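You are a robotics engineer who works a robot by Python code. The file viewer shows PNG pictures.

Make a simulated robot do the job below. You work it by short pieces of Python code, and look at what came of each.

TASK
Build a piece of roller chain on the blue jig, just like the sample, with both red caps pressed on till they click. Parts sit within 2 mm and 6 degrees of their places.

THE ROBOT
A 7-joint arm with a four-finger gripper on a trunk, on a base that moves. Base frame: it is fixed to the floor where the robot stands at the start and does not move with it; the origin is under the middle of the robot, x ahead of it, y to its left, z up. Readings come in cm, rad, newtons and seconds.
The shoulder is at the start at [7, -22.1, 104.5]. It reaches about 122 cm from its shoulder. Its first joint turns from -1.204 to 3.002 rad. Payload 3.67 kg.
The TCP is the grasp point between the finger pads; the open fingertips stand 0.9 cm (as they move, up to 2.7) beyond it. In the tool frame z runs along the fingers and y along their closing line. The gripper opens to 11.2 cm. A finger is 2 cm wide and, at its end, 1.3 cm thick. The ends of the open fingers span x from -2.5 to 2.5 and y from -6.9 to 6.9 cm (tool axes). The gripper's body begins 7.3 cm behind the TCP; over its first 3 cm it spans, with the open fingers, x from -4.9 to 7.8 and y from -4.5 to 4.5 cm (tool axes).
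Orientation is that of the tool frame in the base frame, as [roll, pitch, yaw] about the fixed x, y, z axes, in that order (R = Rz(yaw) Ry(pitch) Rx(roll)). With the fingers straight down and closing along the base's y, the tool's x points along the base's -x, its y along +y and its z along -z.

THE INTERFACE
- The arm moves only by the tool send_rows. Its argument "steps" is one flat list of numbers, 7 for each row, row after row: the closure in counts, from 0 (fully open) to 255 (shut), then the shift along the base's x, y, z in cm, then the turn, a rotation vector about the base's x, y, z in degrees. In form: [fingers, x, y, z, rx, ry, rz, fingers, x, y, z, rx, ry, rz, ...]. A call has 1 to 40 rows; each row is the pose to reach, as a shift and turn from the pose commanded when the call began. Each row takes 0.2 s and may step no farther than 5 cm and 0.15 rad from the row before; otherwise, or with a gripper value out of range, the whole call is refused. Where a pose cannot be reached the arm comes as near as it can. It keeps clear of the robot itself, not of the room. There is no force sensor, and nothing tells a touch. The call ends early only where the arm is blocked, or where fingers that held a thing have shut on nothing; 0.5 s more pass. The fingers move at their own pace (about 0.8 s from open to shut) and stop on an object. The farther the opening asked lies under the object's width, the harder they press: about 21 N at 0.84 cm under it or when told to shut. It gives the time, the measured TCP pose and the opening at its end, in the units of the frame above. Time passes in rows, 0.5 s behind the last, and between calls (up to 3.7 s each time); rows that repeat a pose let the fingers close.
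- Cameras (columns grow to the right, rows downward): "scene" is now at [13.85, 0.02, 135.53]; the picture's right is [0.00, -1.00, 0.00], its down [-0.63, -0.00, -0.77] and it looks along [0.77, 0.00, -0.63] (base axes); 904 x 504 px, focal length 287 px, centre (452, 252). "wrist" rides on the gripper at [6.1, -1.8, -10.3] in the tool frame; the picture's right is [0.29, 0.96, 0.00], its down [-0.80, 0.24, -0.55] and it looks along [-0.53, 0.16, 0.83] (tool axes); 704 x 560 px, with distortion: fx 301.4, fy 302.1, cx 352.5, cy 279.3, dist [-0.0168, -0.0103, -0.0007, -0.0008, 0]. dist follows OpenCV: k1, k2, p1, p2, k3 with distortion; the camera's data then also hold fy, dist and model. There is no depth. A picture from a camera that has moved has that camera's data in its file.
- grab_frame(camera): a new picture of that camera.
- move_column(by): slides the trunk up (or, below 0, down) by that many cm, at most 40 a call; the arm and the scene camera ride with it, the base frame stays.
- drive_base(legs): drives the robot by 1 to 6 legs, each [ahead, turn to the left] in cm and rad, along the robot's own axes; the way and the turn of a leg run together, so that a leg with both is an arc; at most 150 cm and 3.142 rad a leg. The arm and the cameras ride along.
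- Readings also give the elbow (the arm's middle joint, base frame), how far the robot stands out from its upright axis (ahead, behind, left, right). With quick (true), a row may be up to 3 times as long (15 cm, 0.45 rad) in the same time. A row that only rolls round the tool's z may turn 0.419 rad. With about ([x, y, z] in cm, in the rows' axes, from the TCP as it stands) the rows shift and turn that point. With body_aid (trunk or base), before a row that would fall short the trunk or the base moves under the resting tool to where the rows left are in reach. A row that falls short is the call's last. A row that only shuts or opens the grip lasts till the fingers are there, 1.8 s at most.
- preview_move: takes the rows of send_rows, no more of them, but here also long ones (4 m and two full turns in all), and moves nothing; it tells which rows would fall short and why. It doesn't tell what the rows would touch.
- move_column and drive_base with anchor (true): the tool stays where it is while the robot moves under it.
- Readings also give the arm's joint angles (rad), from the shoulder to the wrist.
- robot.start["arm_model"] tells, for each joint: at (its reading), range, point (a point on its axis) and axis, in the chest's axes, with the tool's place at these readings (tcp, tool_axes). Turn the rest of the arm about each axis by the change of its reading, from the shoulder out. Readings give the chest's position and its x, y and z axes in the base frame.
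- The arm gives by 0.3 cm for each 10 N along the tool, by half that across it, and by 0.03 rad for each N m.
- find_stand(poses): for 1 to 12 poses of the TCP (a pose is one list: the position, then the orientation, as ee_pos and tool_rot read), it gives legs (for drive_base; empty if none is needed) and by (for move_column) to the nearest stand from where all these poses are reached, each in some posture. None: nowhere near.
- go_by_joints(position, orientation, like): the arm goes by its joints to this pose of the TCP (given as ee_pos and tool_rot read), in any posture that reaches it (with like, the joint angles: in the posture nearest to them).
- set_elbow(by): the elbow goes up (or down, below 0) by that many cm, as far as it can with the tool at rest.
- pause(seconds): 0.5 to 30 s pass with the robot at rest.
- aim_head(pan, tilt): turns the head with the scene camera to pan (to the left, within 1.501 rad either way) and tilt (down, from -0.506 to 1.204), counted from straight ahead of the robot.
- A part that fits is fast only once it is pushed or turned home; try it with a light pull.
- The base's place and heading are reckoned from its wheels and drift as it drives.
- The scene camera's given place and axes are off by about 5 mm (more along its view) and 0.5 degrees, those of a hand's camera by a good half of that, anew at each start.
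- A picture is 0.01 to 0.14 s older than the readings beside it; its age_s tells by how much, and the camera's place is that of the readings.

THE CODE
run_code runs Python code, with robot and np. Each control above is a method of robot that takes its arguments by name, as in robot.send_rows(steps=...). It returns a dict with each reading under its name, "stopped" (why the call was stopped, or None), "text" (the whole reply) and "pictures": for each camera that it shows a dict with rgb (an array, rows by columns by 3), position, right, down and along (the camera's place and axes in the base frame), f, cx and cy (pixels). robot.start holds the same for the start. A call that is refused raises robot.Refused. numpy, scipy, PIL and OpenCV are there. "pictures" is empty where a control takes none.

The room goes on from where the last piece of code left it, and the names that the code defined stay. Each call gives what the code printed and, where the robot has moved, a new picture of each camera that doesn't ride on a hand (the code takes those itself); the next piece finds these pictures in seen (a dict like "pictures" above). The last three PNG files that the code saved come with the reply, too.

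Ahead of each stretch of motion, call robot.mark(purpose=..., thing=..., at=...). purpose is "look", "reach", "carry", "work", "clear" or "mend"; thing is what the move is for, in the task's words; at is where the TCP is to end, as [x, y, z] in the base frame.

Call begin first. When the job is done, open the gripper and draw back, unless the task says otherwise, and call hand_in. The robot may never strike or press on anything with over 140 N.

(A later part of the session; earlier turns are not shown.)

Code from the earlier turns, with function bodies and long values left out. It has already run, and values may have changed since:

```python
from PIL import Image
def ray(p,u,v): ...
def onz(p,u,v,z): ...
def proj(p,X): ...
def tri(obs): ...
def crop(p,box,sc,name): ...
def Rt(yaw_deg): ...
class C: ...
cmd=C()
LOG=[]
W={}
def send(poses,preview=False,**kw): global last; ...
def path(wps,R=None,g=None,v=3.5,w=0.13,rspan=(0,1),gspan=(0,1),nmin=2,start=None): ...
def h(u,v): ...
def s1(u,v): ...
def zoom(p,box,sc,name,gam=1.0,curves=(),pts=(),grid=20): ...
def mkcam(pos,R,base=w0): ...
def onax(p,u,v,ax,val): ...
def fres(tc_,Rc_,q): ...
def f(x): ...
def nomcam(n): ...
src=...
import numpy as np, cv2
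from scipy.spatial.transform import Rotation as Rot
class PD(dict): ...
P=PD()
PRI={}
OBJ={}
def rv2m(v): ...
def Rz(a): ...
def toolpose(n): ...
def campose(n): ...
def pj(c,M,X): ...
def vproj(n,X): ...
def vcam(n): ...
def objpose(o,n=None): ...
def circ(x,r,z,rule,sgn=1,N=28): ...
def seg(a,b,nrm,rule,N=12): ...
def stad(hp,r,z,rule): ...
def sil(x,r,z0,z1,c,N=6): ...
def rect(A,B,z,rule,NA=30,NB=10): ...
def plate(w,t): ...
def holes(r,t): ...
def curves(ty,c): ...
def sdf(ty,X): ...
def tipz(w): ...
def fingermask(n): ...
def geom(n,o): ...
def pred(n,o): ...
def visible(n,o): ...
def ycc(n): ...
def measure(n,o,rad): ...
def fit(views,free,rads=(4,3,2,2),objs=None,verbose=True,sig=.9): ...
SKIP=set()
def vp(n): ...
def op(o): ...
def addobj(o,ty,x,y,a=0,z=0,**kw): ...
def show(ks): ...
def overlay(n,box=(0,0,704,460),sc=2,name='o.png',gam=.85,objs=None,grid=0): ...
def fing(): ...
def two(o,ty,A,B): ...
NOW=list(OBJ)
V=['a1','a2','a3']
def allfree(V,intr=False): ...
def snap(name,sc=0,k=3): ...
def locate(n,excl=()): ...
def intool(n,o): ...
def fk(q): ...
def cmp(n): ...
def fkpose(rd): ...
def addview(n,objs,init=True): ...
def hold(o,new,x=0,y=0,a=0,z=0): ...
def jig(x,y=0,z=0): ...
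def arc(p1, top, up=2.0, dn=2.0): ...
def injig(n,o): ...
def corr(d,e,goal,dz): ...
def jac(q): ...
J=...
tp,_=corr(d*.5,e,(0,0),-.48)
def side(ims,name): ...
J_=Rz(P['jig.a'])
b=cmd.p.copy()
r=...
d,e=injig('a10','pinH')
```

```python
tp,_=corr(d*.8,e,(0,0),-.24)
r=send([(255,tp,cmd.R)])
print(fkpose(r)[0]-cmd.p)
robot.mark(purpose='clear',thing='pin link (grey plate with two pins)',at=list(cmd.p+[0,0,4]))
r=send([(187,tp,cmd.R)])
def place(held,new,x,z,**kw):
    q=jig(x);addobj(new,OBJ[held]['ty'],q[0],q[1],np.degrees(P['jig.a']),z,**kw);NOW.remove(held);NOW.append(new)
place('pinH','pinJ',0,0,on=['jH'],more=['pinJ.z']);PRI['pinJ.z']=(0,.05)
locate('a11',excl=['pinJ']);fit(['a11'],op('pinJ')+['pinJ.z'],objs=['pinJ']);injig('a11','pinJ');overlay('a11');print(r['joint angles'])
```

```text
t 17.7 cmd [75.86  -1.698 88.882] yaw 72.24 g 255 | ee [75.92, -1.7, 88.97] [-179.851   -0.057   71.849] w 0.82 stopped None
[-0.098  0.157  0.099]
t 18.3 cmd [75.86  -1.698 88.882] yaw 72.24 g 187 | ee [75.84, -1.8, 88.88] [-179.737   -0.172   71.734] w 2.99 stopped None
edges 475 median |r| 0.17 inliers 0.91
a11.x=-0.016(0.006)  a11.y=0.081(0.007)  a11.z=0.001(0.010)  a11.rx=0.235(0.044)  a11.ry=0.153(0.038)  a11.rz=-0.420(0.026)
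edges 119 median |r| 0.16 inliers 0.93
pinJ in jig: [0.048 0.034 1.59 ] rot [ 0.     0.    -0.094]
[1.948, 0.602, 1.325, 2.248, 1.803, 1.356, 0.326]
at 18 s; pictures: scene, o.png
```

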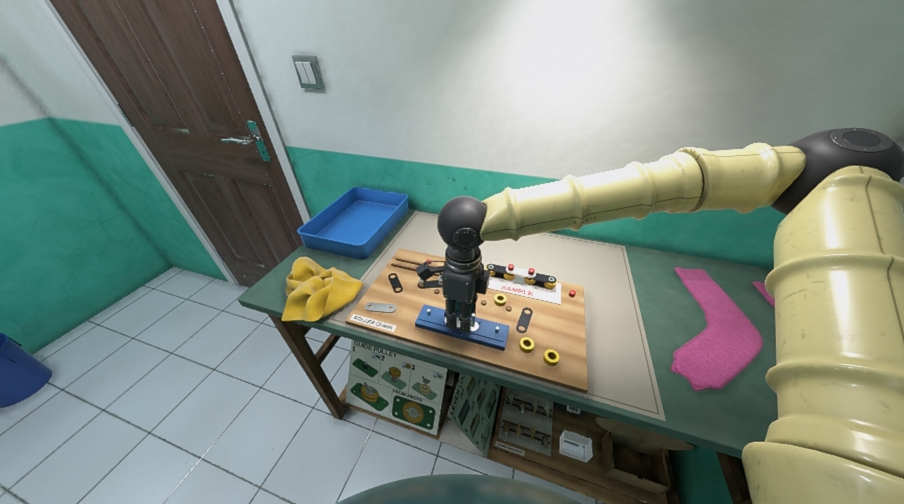

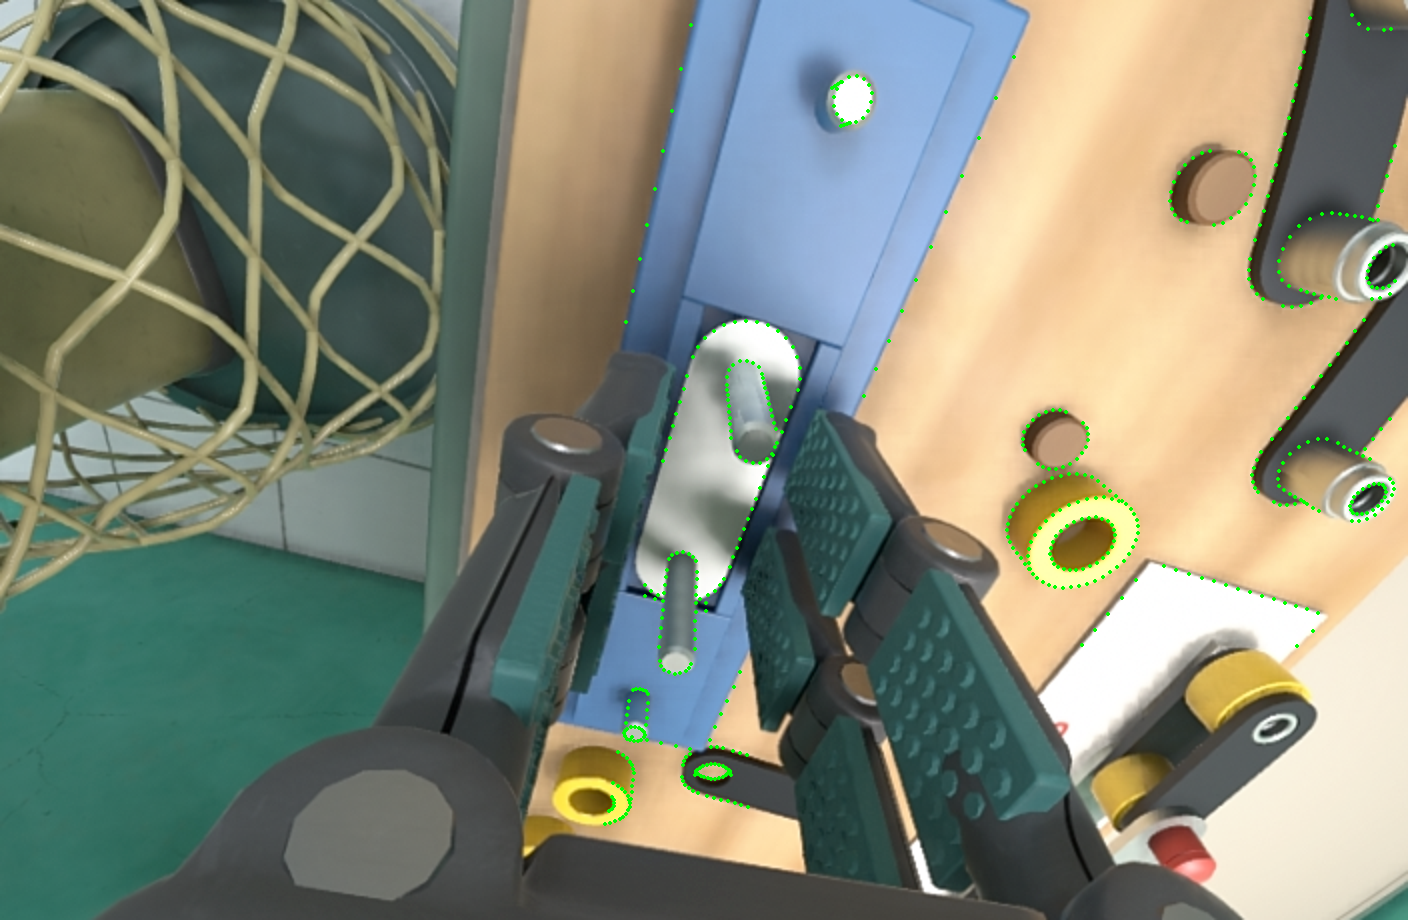

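```python
def opos(o,z): return np.array([P[o+'.x'],P[o+'.y'],P['z0']+z])
tgt=opos('b2',.95+2.66)
robot.mark(purpose='reach',thing='first inner link (black plate with two bushings)',at=list(tgt))
rows=path(arc(tgt+[0,0,2.0],93.6),Rt(np.degrees(P['b2.a'])),187)
for g_,p_,R_ in rows: print(p_)
r=send(rows)
locate('b1v');fit(V,allfree(V),rads=(3,2));show(vp('b1v'));intool('b1v','b2');injig('a11','pinJ');overlay('b1v')
```

```text
[75.86  -1.698 89.525]
[75.866 -1.697 91.457]
[77.977 -1.481 93.392]
[81.163 -1.155 93.6  ]
[84.366 -0.828 93.6  ]
[87.568 -0.5   93.6  ]
[90.764 -0.173 93.485]
[92.794  0.034 91.587]
[92.795  0.034 89.655]
[92.795  0.034 89.011]
t 20.8 cmd [92.795  0.034 89.011] yaw 72.49 g 187 | ee [92.79, -0.08, 89.02] [179.966   0.057  72.422] w 2.99 stopped None
edges 684 median |r| 0.26 inliers 0.86
b1v.x=-0.106(0.005)  b1v.y=0.084(0.006)  b1v.z=-0.024(0.010)  b1v.rx=-0.175(0.037)  b1v.ry=0.026(0.039)  b1v.rz=-0.101(0.018)
edges 6599 median |r| 0.15 inliers 0.94
b1v.x=-0.084(0.021)  b1v.y=0.120(0.020)  b1v.z=-0.037(0.019)  b1v.rx=-0.183(0.048)  b1v.ry=0.014(0.049)  b1v.rz=-0.106(0.031)
b2 in tool (x,-y,up): [-0.037 -0.124 -5.619] rot [ 0.041 -0.179  0.135]
pinJ in jig: [0.046 0.034 1.587] rot [ 0.     0.    -0.014]
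at 21 s; pictures: scene, o.png
```

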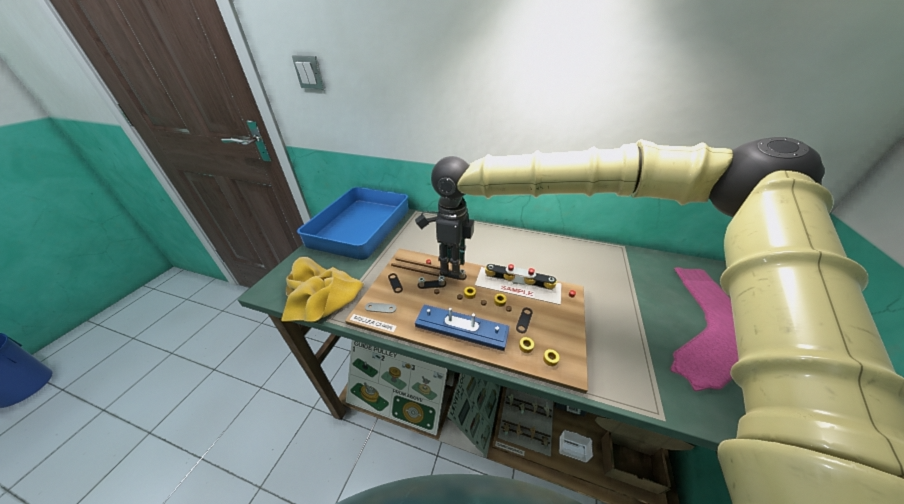

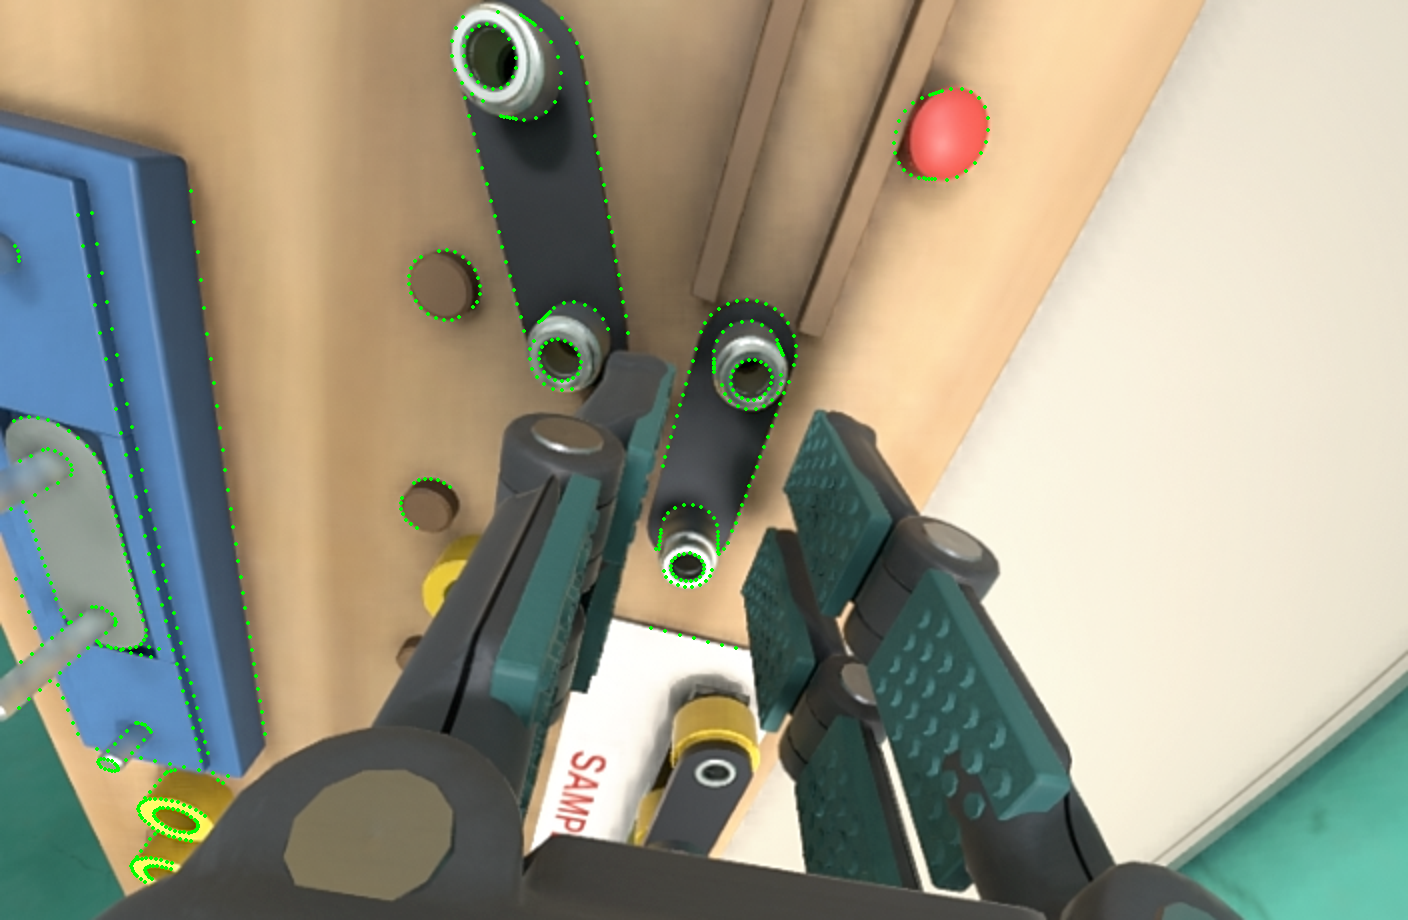

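```python
def verr(n): return np.array([P[k] for k in vp(n)[:3]])
tp=opos('b2',.95+2.66)-np.array([-.06,.10,0])
rows=path([tp],Rt(np.degrees(P['b2.a'])+.1),187,nmin=3);rows.append((255,tp,rows[-1][2]))
r=send(rows)
hold('b2','b2H',z=-3.61);PRI['b2H.a']=(0,.01)
locate('b2v');P['b2H.z']=P['z0']-toolpose('b2v')[0][2];fit(['b2v'],op('b2H'),objs=['b2H']);show(op('b2H')+['b2H.z']);intool('b2v','b2')
overlay('b2v',(290,140,450,360),5)
```

```text
t 22.1 cmd [92.877 -0.037 86.965] yaw 72.62 g 255 | ee [92.89, 0.04, 87.05] [179.966   0.057  72.422] w 1.6 stopped None
edges 448 median |r| 0.21 inliers 0.89
b2v.x=-0.076(0.005)  b2v.y=0.230(0.005)  b2v.z=0.101(0.011)  b2v.rx=-0.231(0.041)  b2v.ry=-0.022(0.043)  b2v.rz=-0.235(0.019)
edges 66 median |r| 0.21 inliers 0.94
b2H.x=-0.112(0.007)  b2H.y=-0.020(0.011)  b2H.a=0.627(0.228)  b2H.z=-3.711(0.000)
b2 in tool (x,-y,up): [-0.105 -0.049 -3.711] rot [ 0.09  -0.214  0.135]
at 22 s; pictures: scene, o.png
```

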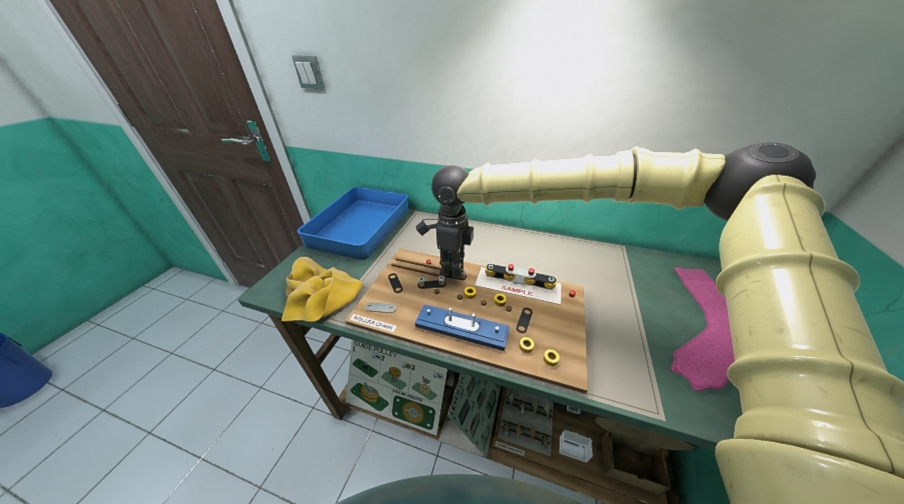

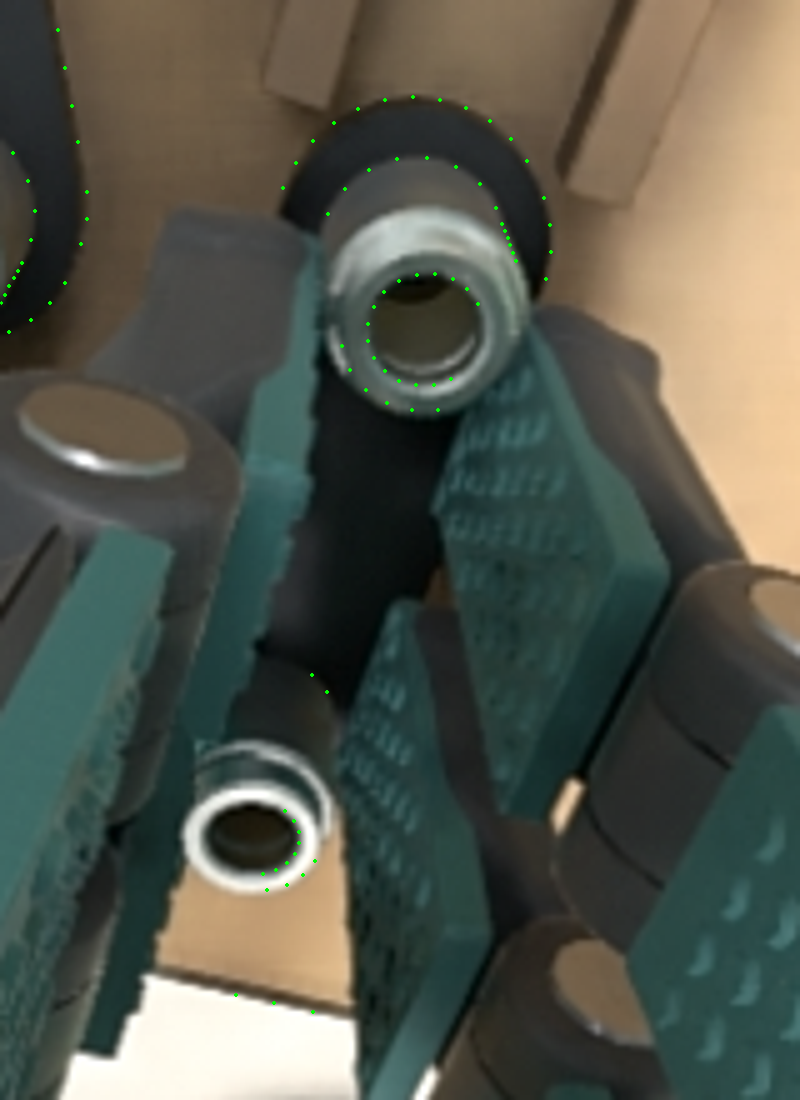

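```python
def fsdf(n,Y):
    p,T=toolpose(n);x,y,z=((Y-p)@T).T;w=W[n]['read']['gripper_width'];zt=tipz(w);hw=w/2
    dz=zt-z;yi=hw-.02+np.interp(dz,[0,4.45,4.6,6,10],[0,.08,.4,.3,max(.3,1.5-hw)]);yo=hw+np.interp(dz,[0,4,4.5,10],[1.35,1.5,2.1,3.5])
    return np.max([abs(abs(x)-1.5)-1.0,yi-abs(y),abs(y)-yo,-dz],0)
src2=src[src.index('def visible'):src.index('def ycc')]
src2=src2.replace("m=fingermask(n);","m=fingermask(n)*(0 if (OBJ[o].get('held') or (n,o) in NOMASK) else 1);").replace("        for o2 in VIEW[n]:","        if OBJ[o].get('held') or (n,o) in NOMASK: ok[i]&=((fsdf(n,Y).reshape(len(i),-1)>.07)|(ss[None]>np.linalg.norm(c-X[i],axis=1)[:,None]-3)).all(1)\n        for o2 in VIEW[n]:")
NOMASK=set();exec(src2)
fit(['b2v'],op('b2H'),objs=['b2H']);show(op('b2H'))
def toolfor(o,x,y,z,a=0):
    # tool pose that puts held part o at jig (x,y,z)
    ya=P['jig.a']+np.radians(a)-P[o+'.a']*(OBJ[o]['ty'] not in('roller','cap'))
    return jig(x,y,z)-Rz(ya)@[P[o+'.x'],P[o+'.y'],P[o+'.z']],Rt(np.degrees(ya))
ME=np.array([-.04,.10,0])
pinTop=P['jH']+P['pinJ.z']+P['Hp'];print(pinTop,P['z0'])
tp,tR=toolfor('b2H',-5.06+.046,.034,pinTop+.3)
robot.mark(purpose='carry',thing='first inner link (black plate with two bushings)',at=list(toolfor('b2H',-5.06,0,1.95)[0]))
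def arc(p1,top,zc0=None,zc1=None,rad=1.5):
    # straight up to zc0, round corner, level at top, round corner, straight down from zc1
    p0_=cmd.p;p1=np.array(p1,float);zc0=max(p0_[2],top-rad) if zc0 is None else zc0;zc1=max(p1[2],top-rad) if zc1 is None else zc1
    D=np.linalg.norm(p1[:2]-p0_[:2]);u=(p1[:2]-p0_[:2])/D;a=min(D*.45,5)
    out=[(0,z) for z in np.linspace(p0_[2],zc0,4)[1:]] if zc0>p0_[2]+.01 else []
    out+=[(a*(1-np.cos(t)),zc0+(top-zc0)*np.sin(t)) for t in np.linspace(0,np.pi/2,8)[1:]]
    out+=[(D-a*(1-np.cos(t)),zc1+(top-zc1)*np.sin(t)) for t in np.linspace(np.pi/2,0,8)]
    if zc1>p1[2]+.01: out+=[(D,z) for z in np.linspace(zc1,p1[2],4)[1:]]
    return [[*(p0_[:2]+u*s_),z] for s_,z in out]
rows=path(arc(tp-ME,tp[2]+1.5,zc0=cmd.p[2]+2.8),tR,255,v=2.8)
for g_,p_,R_ in rows: print(p_)
r=send(rows)
locate('b3v');fit(['b3v'],op('b2H'),objs=['b2H']);show(op('b2H'));d,e=injig('b3v','b2H');overlay('b3v')
```

```text
edges 83 median |r| 0.23 inliers 0.95
b2H.x=-0.114(0.007)  b2H.y=-0.019(0.010)  b2H.a=0.563(0.211)
5.655895399620382 83.35453131819156
[92.877 -0.037 87.368]
[92.877 -0.037 88.58 ]
[92.797 -0.065 90.598]
[91.713 -0.441 92.893]
[89.632 -1.163 94.287]
[87.175 -2.016 94.521]
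[84.696 -2.877 94.521]
[82.213 -3.739 94.521]
[79.73  -4.6   94.521]
[77.277 -5.452 94.417]
[75.413 -6.099 93.994]
[74.426 -6.442 93.391]
[74.284 -6.491 93.021]
t 25.2 cmd [74.284 -6.491 93.021] yaw 71.35 g 255 | ee [74.43, -6.48, 93.06] [-179.909   -0.057   71.391] w 1.6 stopped None
edges 390 median |r| 0.20 inliers 0.96
b3v.x=0.058(0.009)  b3v.y=0.108(0.010)  b3v.z=0.062(0.017)  b3v.rx=0.037(0.051)  b3v.ry=-0.037(0.055)  b3v.rz=0.053(0.032)
edges 80 median |r| 0.25 inliers 0.85
b2H.x=-0.109(0.008)  b2H.y=-0.027(0.010)  b2H.a=0.640(0.209)
b2H in jig: [-4.968 -0.066  6.018] rot [-0.024 -0.047  0.129]
at 25 s; pictures: scene, o.png
```

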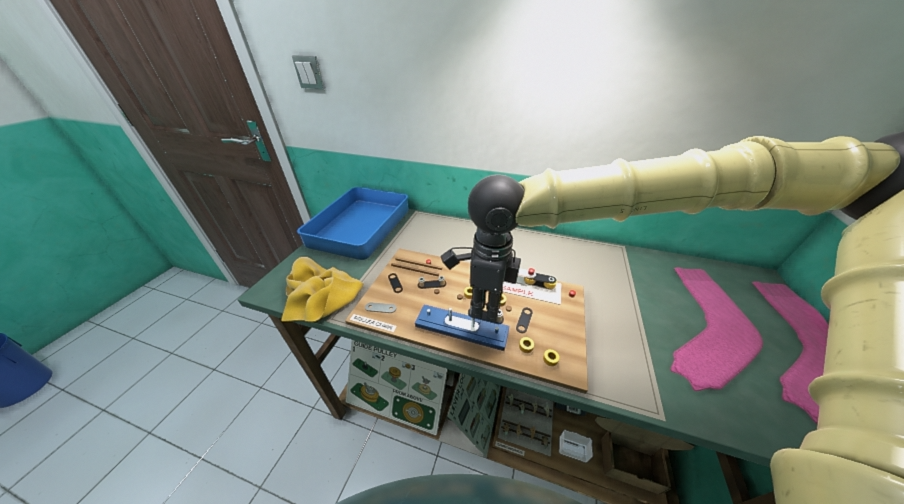

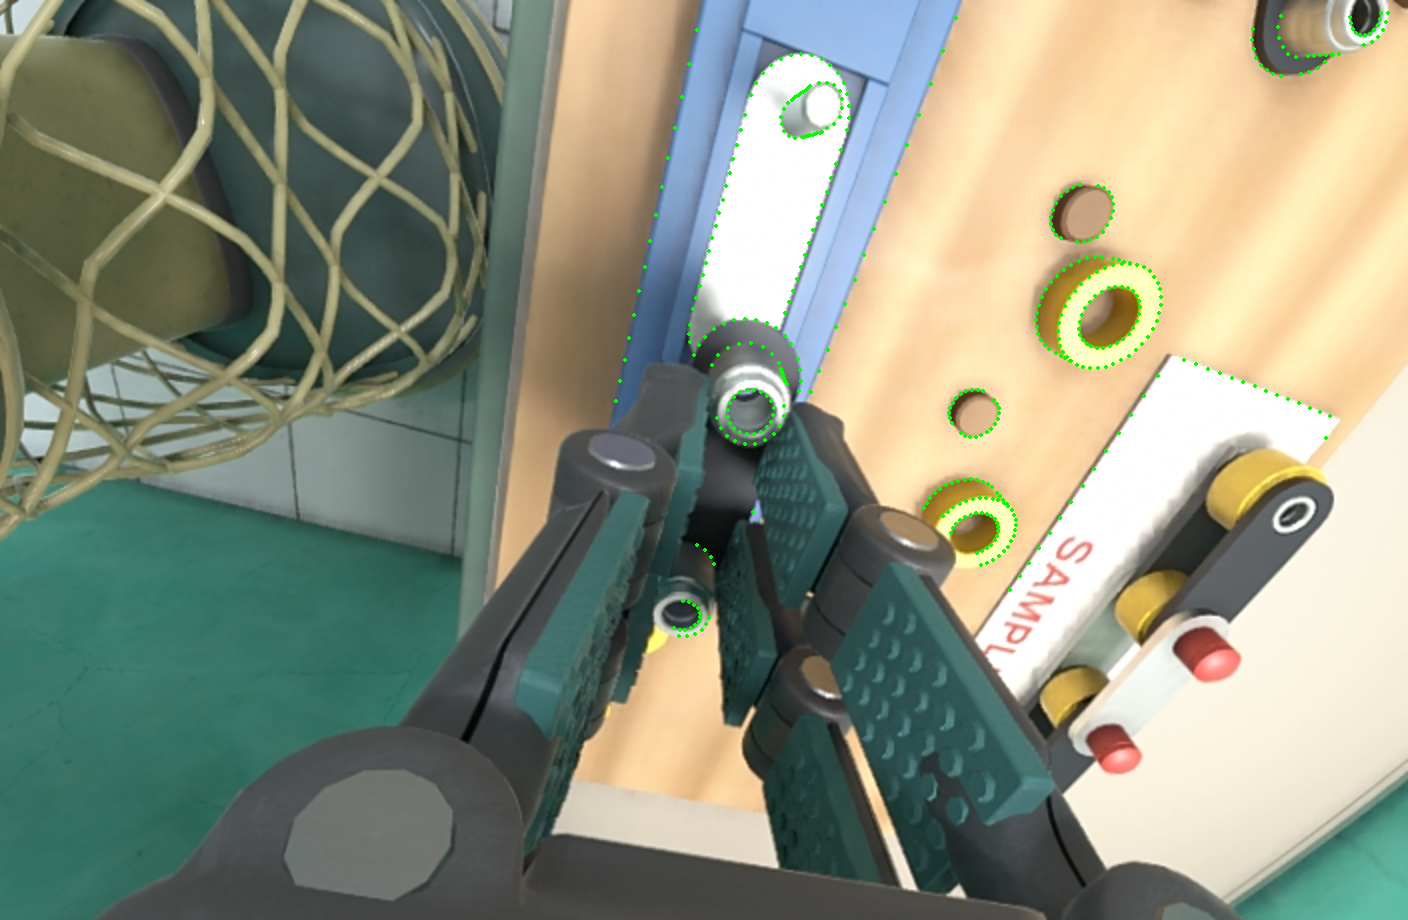

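```python
def fsdf(n,Y):
    p,T=toolpose(n);x,y,z=((Y-p)@T).T;w=W[n]['read']['gripper_width'];zt=tipz(w);hw=w/2
    dz=zt-z;yi=hw+np.interp(dz,[0,4.45,4.6,6,8,10],[0,.15,.6,.5,max(.5,1.6-hw),max(.5,2.2-hw)]);yo=hw+np.interp(dz,[0,4,4.5,10],[1.35,1.5,2.1,3.5])
    return np.max([abs(abs(x)-1.5)-1.0,yi-abs(y),abs(y)-yo,-dz],0)
fit(['b2v','b3v'],op('b2H'),objs=['b2H'],rads=(3,2,2));show(op('b2H'))
side([overlay('b2v',(315,150,415,330),7,None,.7,objs=['b2H']),overlay('b3v',(315,150,415,330),7,None,.7,objs=['b2H'])],'a.png')
d,e=injig('b3v','b2H')
```

```text
edges 189 median |r| 0.24 inliers 0.88
b2H.x=-0.113(0.005)  b2H.y=-0.017(0.006)  b2H.a=0.508(0.129)
b2H in jig: [-4.972 -0.056  6.018] rot [-0.024 -0.047 -0.002]
at 25 s; pictures: a.png
```

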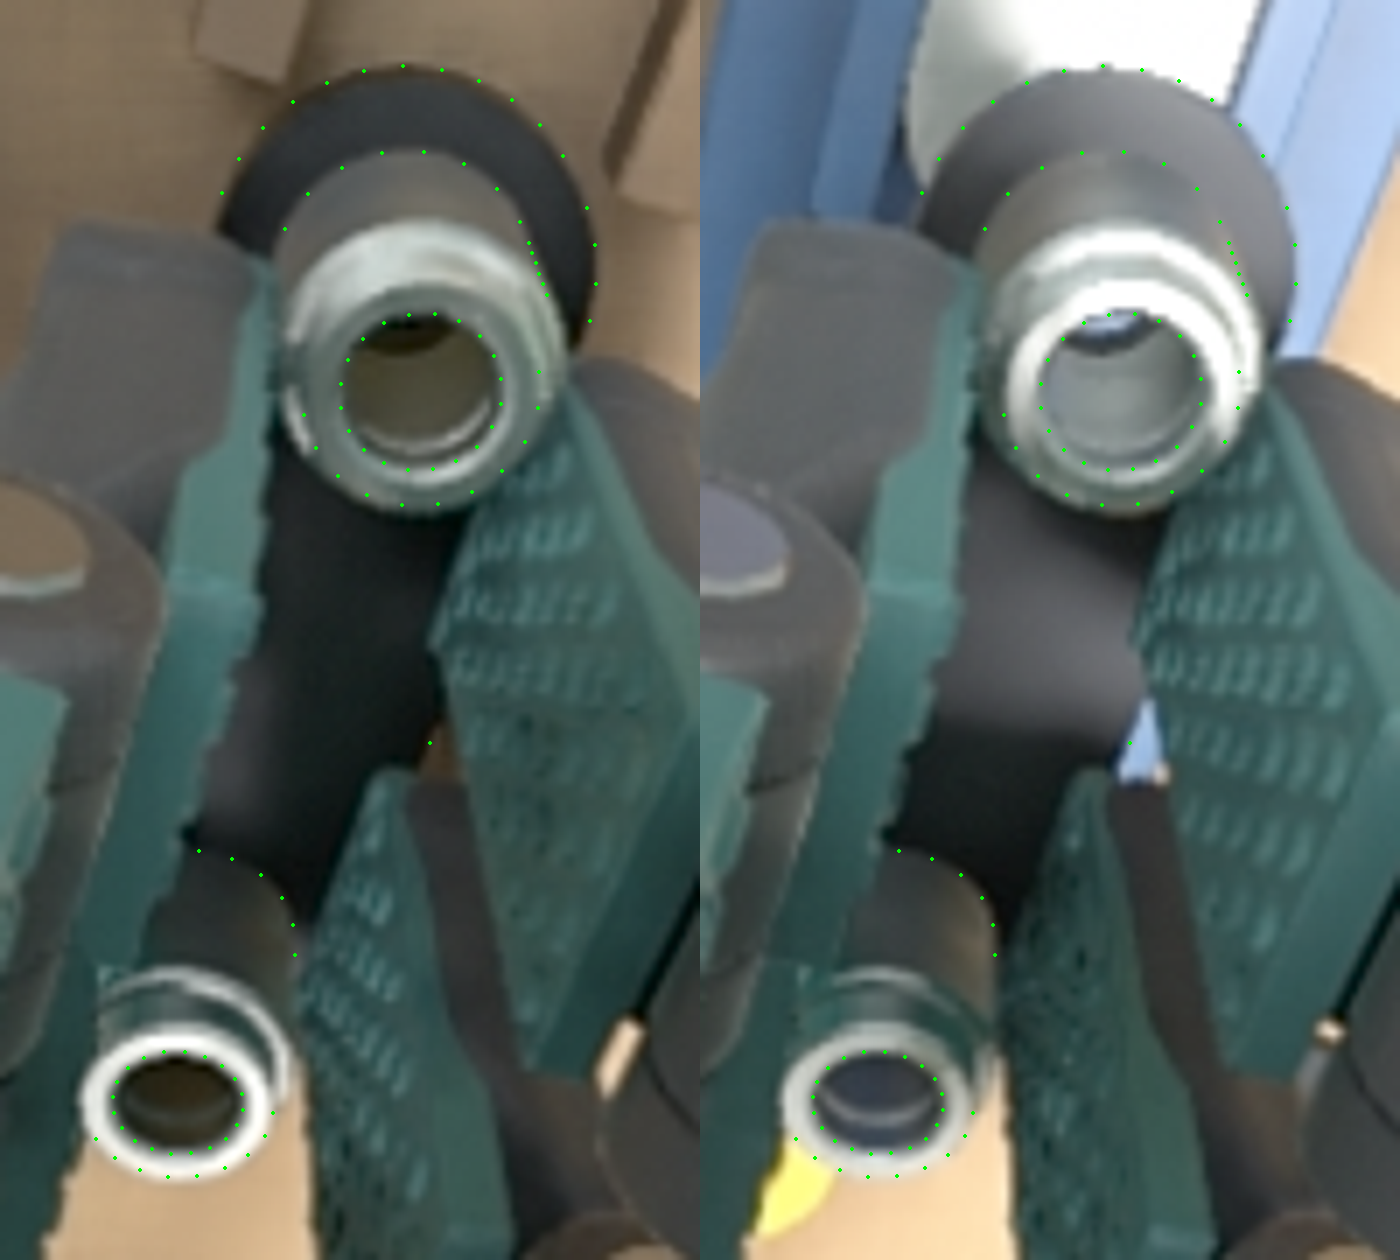

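```python
cnt=[0]
def look(o,refit=True):
    cnt[0]+=1;n='v%d'%cnt[0];snap(n);addview(n,NOW)
    fit([n],vp(n),rads=(6,4,3,2),objs=[k for k in NOW if not OBJ[k].get('held')],verbose=False);V.append(n)
    print(n,'err',verr(n),np.degrees([P[k] for k in vp(n)[3:]]))
    if o:
        if refit:
            old={k:P[k] for k in op(o)};fit([n],op(o),objs=[o],rads=(3,2,2),verbose=False);print('  in grip now',np.array([P[k] for k in op(o)])*([1,1,57.3][:len(old)]),'was',np.array(list(old.values()))*([1,1,57.3][:len(old)]))
            if refit!='keep':P.update(old)
        return (n,*injig(n,o))
    return n
tp,_=corr(d,e,(-5.014,.034),-.22)
r=send(path([tp]))
n,d,e=look('b2H')
```

```text
t 26.1 cmd [74.186 -6.503 92.801] yaw 71.35 g 255 | ee [74.13, -6.58, 92.82] [-179.909   -0.057   71.391] w 1.6 stopped None
v1 err [-0.081  0.097  0.002] [ 0.032 -0.006  0.047]
  in grip now [-0.109 -0.019  0.444] was [-0.113 -0.017  0.508]
b2H in jig: [-5.068  0.164  5.738] rot [ 0.005 -0.033 -0.008]
at 26 s; pictures: scene
```

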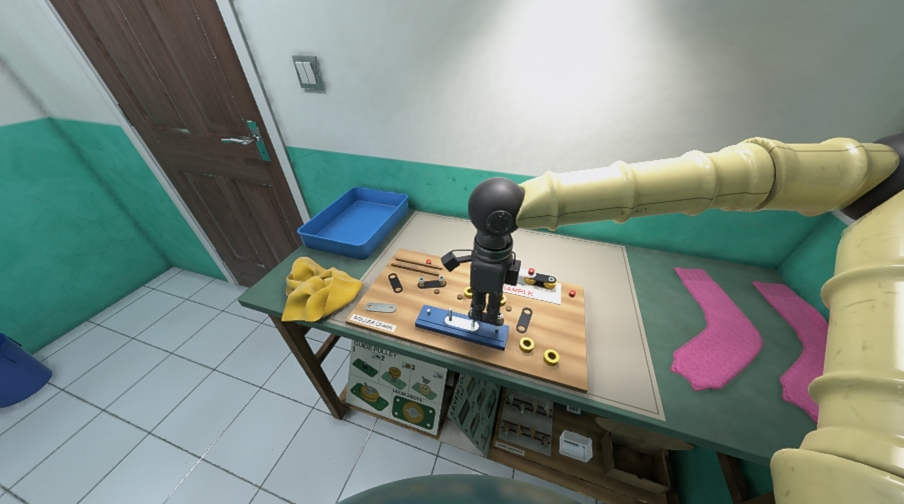

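```python
r=send([(255,cmd.p+[.075,.015,0],cmd.R)])
n,d,e=look('b2H')
for l in LOG[-3:]: print(np.round(np.degrees(l[3]['joint angles']),1))
```

```text
t 26.6 cmd [74.261 -6.488 92.801] yaw 71.35 g 255 | ee [74.32, -6.54, 92.69] [-179.909   -0.057   71.391] w 1.6 stopped None
v2 err [-0.013  0.127 -0.09 ] [ 0.009 -0.004  0.065]
  in grip now [-0.109 -0.02   0.423] was [-0.113 -0.017  0.508]
b2H in jig: [-4.983  0.042  5.646] rot [-0.001 -0.01   0.01 ]
[115.4  41.1  77.7 132.  107.4  81.   15.9]
[115.2  41.1  77.5 132.3 107.1  80.8  16.2]
[115.2  41.   77.4 132.2 107.   80.8  16.1]
at 27 s; pictures: scene
```

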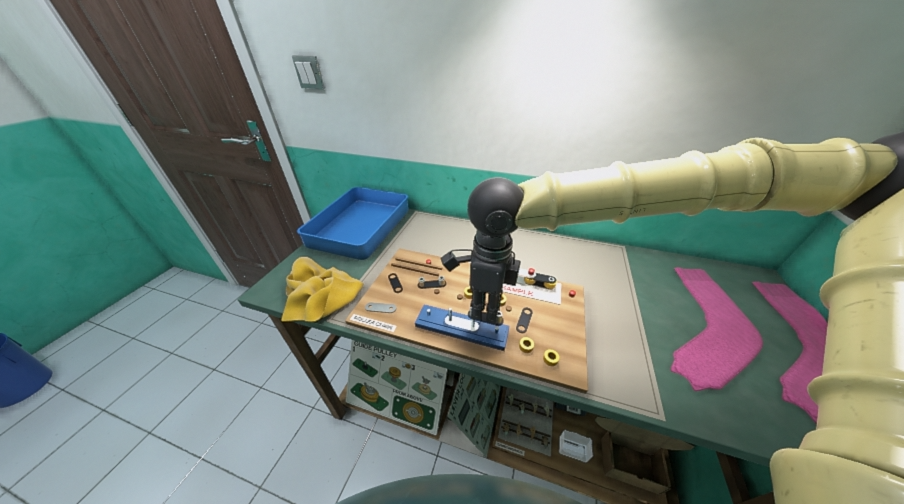

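```python
r=send(path([cmd.p+[0.005,0.0,-.35]]))
n,d,e=look('b2H')
```

```text
t 27.3 cmd [74.266 -6.488 92.451] yaw 71.35 g 255 | ee [74.26, -6.56, 92.5] [179.966  -0.057  71.391] w 1.6 stopped None
v3 err [-0.099  0.07   0.012] [-0.016 -0.079  0.063]
  in grip now [-0.109 -0.02   0.447] was [-0.113 -0.017  0.508]
b2H in jig: [-5.062  0.096  5.398] rot [-0.08  -0.009  0.008]
at 27 s; pictures: scene
```

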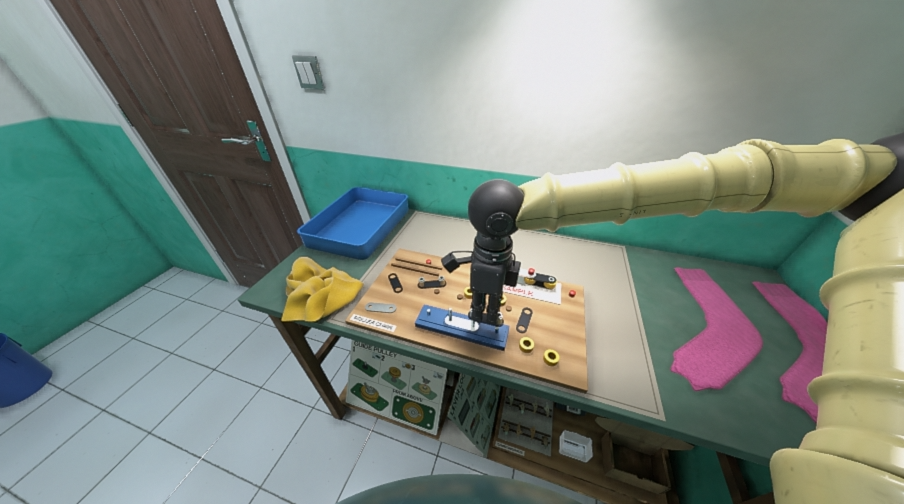

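```python
ME=np.array([-.035,.10,0])
tp,_=toolfor('b2H',-5.064,0,P['pegH']+.05)
r=send(path([tp-ME],v=.8))
n,d,e=look('b2H');fit([n],op('pinJ'),objs=['pinJ']);injig(n,'pinJ');overlay(n,(280,10,470,340),3)
```

```text
t 28.5 cmd [74.298 -6.55  90.517] yaw 71.35 g 255 | ee [74.25, -6.56, 90.57] [-179.909   -0.172   71.391] w 1.6 stopped None
v4 err [0.034 0.076 0.002] [0.037 0.055 0.018]
  in grip now [-0.11  -0.018  0.421] was [-0.113 -0.017  0.508]
b2H in jig: [-5.064 -0.069  3.454] rot [ 0.064 -0.018 -0.038]
edges 90 median |r| 0.28 inliers 0.82
pinJ in jig: [0.047 0.017 1.587] rot [0.    0.    0.593]
at 29 s; pictures: scene, o.png
```

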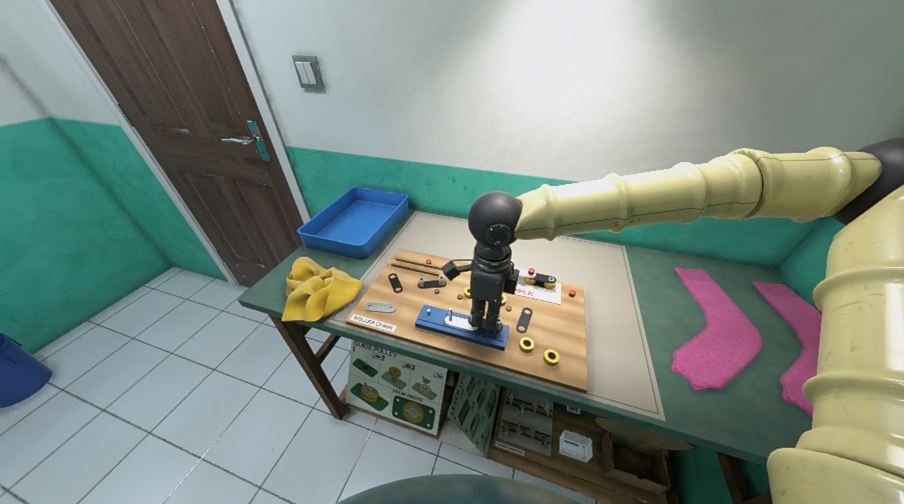

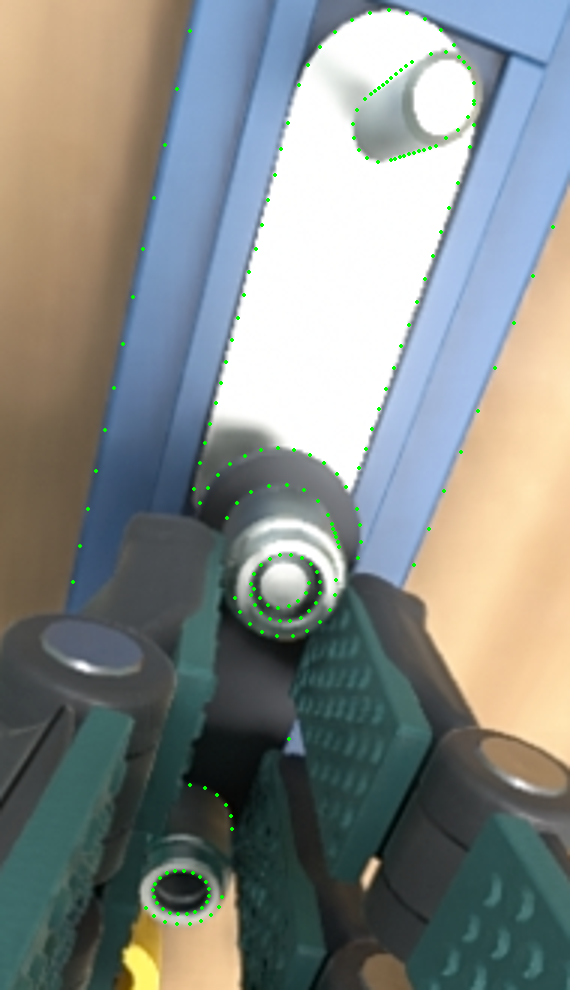

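```python
b=cmd.p+[-.01,0.005,0]
r=send([(255,b+[0,0,-.05],cmd.R),(255,b+[0,0,-.25],cmd.R),(255,b+[0,0,-.4],cmd.R)])
n,d,e=look('b2H')
```

```text
t 29.5 cmd [74.288 -6.545 90.117] yaw 71.35 g 255 | ee [74.29, -6.54, 90.07] [-179.909   -0.057   71.391] w 1.6 stopped None
v5 err [0.003 0.067 0.018] [-0.019  0.134 -0.004]
  in grip now [-0.118 -0.014  0.516] was [-0.113 -0.017  0.508]
b2H in jig: [-5.086 -0.027  3.07 ] rot [ 0.122  0.06  -0.059]
at 30 s; pictures: scene
```

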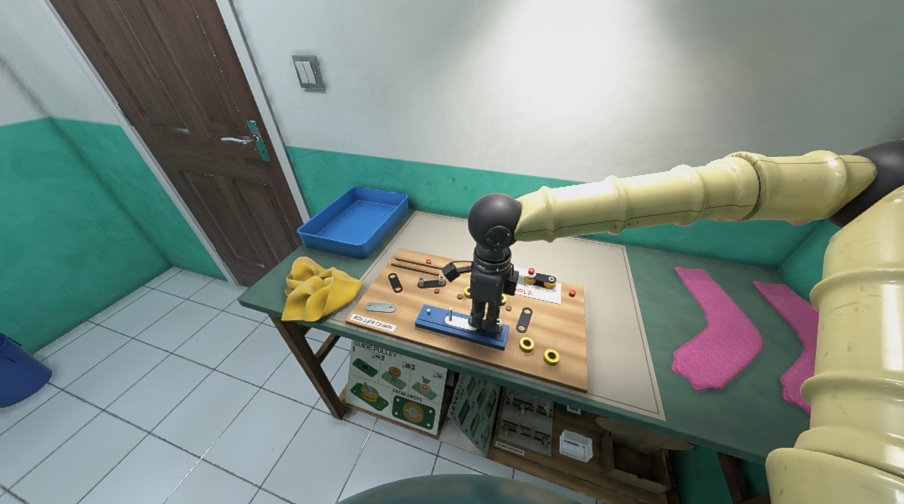

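```python
tp=cmd.p+[0,0.01,-(3.07-.018-1.92)]
r=send(path([tp],v=.6))
print(fkpose(r)[0]-cmd.p)
if fkpose(r)[0][2]-cmd.p[2]<.25:
    robot.mark(purpose='clear',thing='first inner link (black plate with two bushings)',at=list(cmd.p+[0,0,4]))
    r=send([(187,tp,cmd.R)])
    place('b2H','bR',-5.064,1.95,more=['bR.z']);PRI['bR.z']=(1.95,.1)
    def renew(o,new):
        OBJ[new]=dict(OBJ[o]);OBJ[new]['more']=[k.replace(o+'.',new+'.') for k in OBJ[o].get('more',[])]
        for k in('x','y','z','a','rx','ry'):
            P[new+'.'+k]=P[o+'.'+k]
            if o+'.'+k in PRI:PRI[new+'.'+k]=PRI[o+'.'+k]
        NOW[NOW.index(o)]=new
    renew('pinJ','pinJ2')
    for n in('v3','v4','v5'):SKIP.add((n,'pinJ'))
    n=look(None);NOMASK.add((n,'bR'));fit([n],vp(n)+op('pinJ2')+op('bR')+['bR.z']);injig(n,'pinJ2');injig(n,'bR');overlay(n)
```

```text
t 30.3 cmd [74.288 -6.535 88.985] yaw 71.35 g 255 | ee [74.24, -6.6, 89.14] [179.909   0.115  71.333] w 1.6 stopped None
[-0.144  0.124  0.029]
t 31.0 cmd [74.288 -6.535 88.985] yaw 71.35 g 187 | ee [74.22, -6.46, 88.99] [179.966   0.115  70.932] w 3.04 stopped None
v6 err [-0.097  0.193  0.051] [-0.154 -0.129 -0.298]
edges 510 median |r| 0.23 inliers 0.91
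pinJ2 in jig: [0.035 0.015 1.587] rot [0.    0.    0.616]
bR in jig: [-5.062  0.035  2.013] rot [ 0.     0.    -0.106]
at 31 s; pictures: scene, o.png
```

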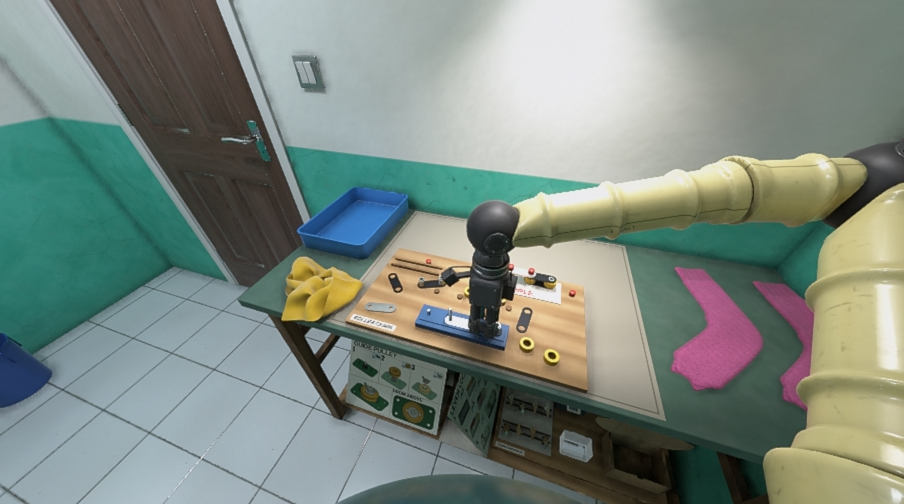

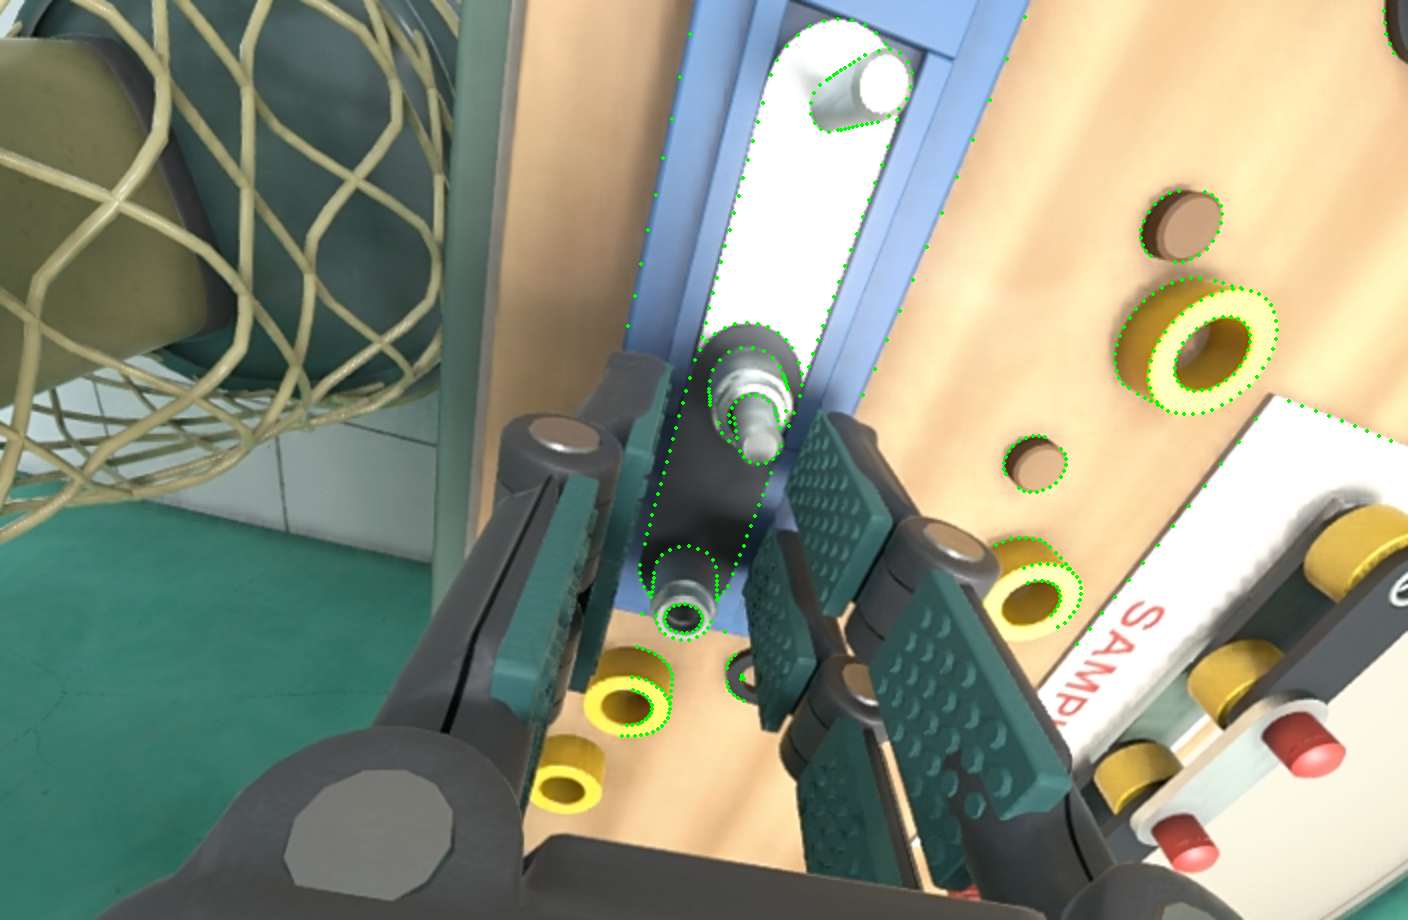

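```python
tp=opos('b1',.95+2.66)-np.array([-.06,.13,0])
robot.mark(purpose='reach',thing='second inner link (black plate with two bushings)',at=list(tp))
rows=path(arc(tp,94.0,zc0=92.6,zc1=90.0),Rt(np.degrees(P['b1.a'])+.1),187,v=2.8,rspan=(.15,.8))
for g_,p_,R_ in rows: print(p_)
rows.append((255,tp,rows[-1][2]))
r=send(rows)
hold('b1','b1H',z=-3.61);PRI['b1H.a']=(0,.01)
n=look(None);P['b1H.z']=P['z0']-toolpose(n)[0][2];fit([n],op('b1H'),objs=['b1H']);show(op('b1H')+['b1H.z']);intool(n,'b1')
overlay(n);overlay(n,(290,140,450,360),5,'a.png')
```

```text
[74.288 -6.535 89.371]
[74.288 -6.535 90.528]
[74.288 -6.535 92.461]
[75.901 -5.264 93.731]
[78.009 -3.604 93.997]
[80.13  -1.933 94.   ]
[82.253 -0.261 94.   ]
[84.373  1.41  94.   ]
[86.485  3.073 93.862]
[88.369  4.558 92.667]
[89.34   5.323 90.436]
[89.369  5.346 88.507]
[89.369  5.346 87.35 ]
[89.369  5.346 86.965]
t 34.6 cmd [89.369  5.346 86.965] yaw 95.27 g 255 | ee [89.53, 5.33, 86.92] [-179.851    0.      95.34 ] w 1.62 stopped None
v7 err [-0.021  0.098 -0.056] [-0.076  0.229  0.05 ]
edges 96 median |r| 0.30 inliers 0.92
b1H.x=0.020(0.007)  b1H.y=-0.001(0.008)  b1H.a=-0.042(0.180)  b1H.z=-3.554(0.000)
b1 in tool (x,-y,up): [ 0.039  0.021 -3.554] rot [-0.235 -0.055 -0.15 ]
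at 35 s; pictures: scene, o.png, a.png
```

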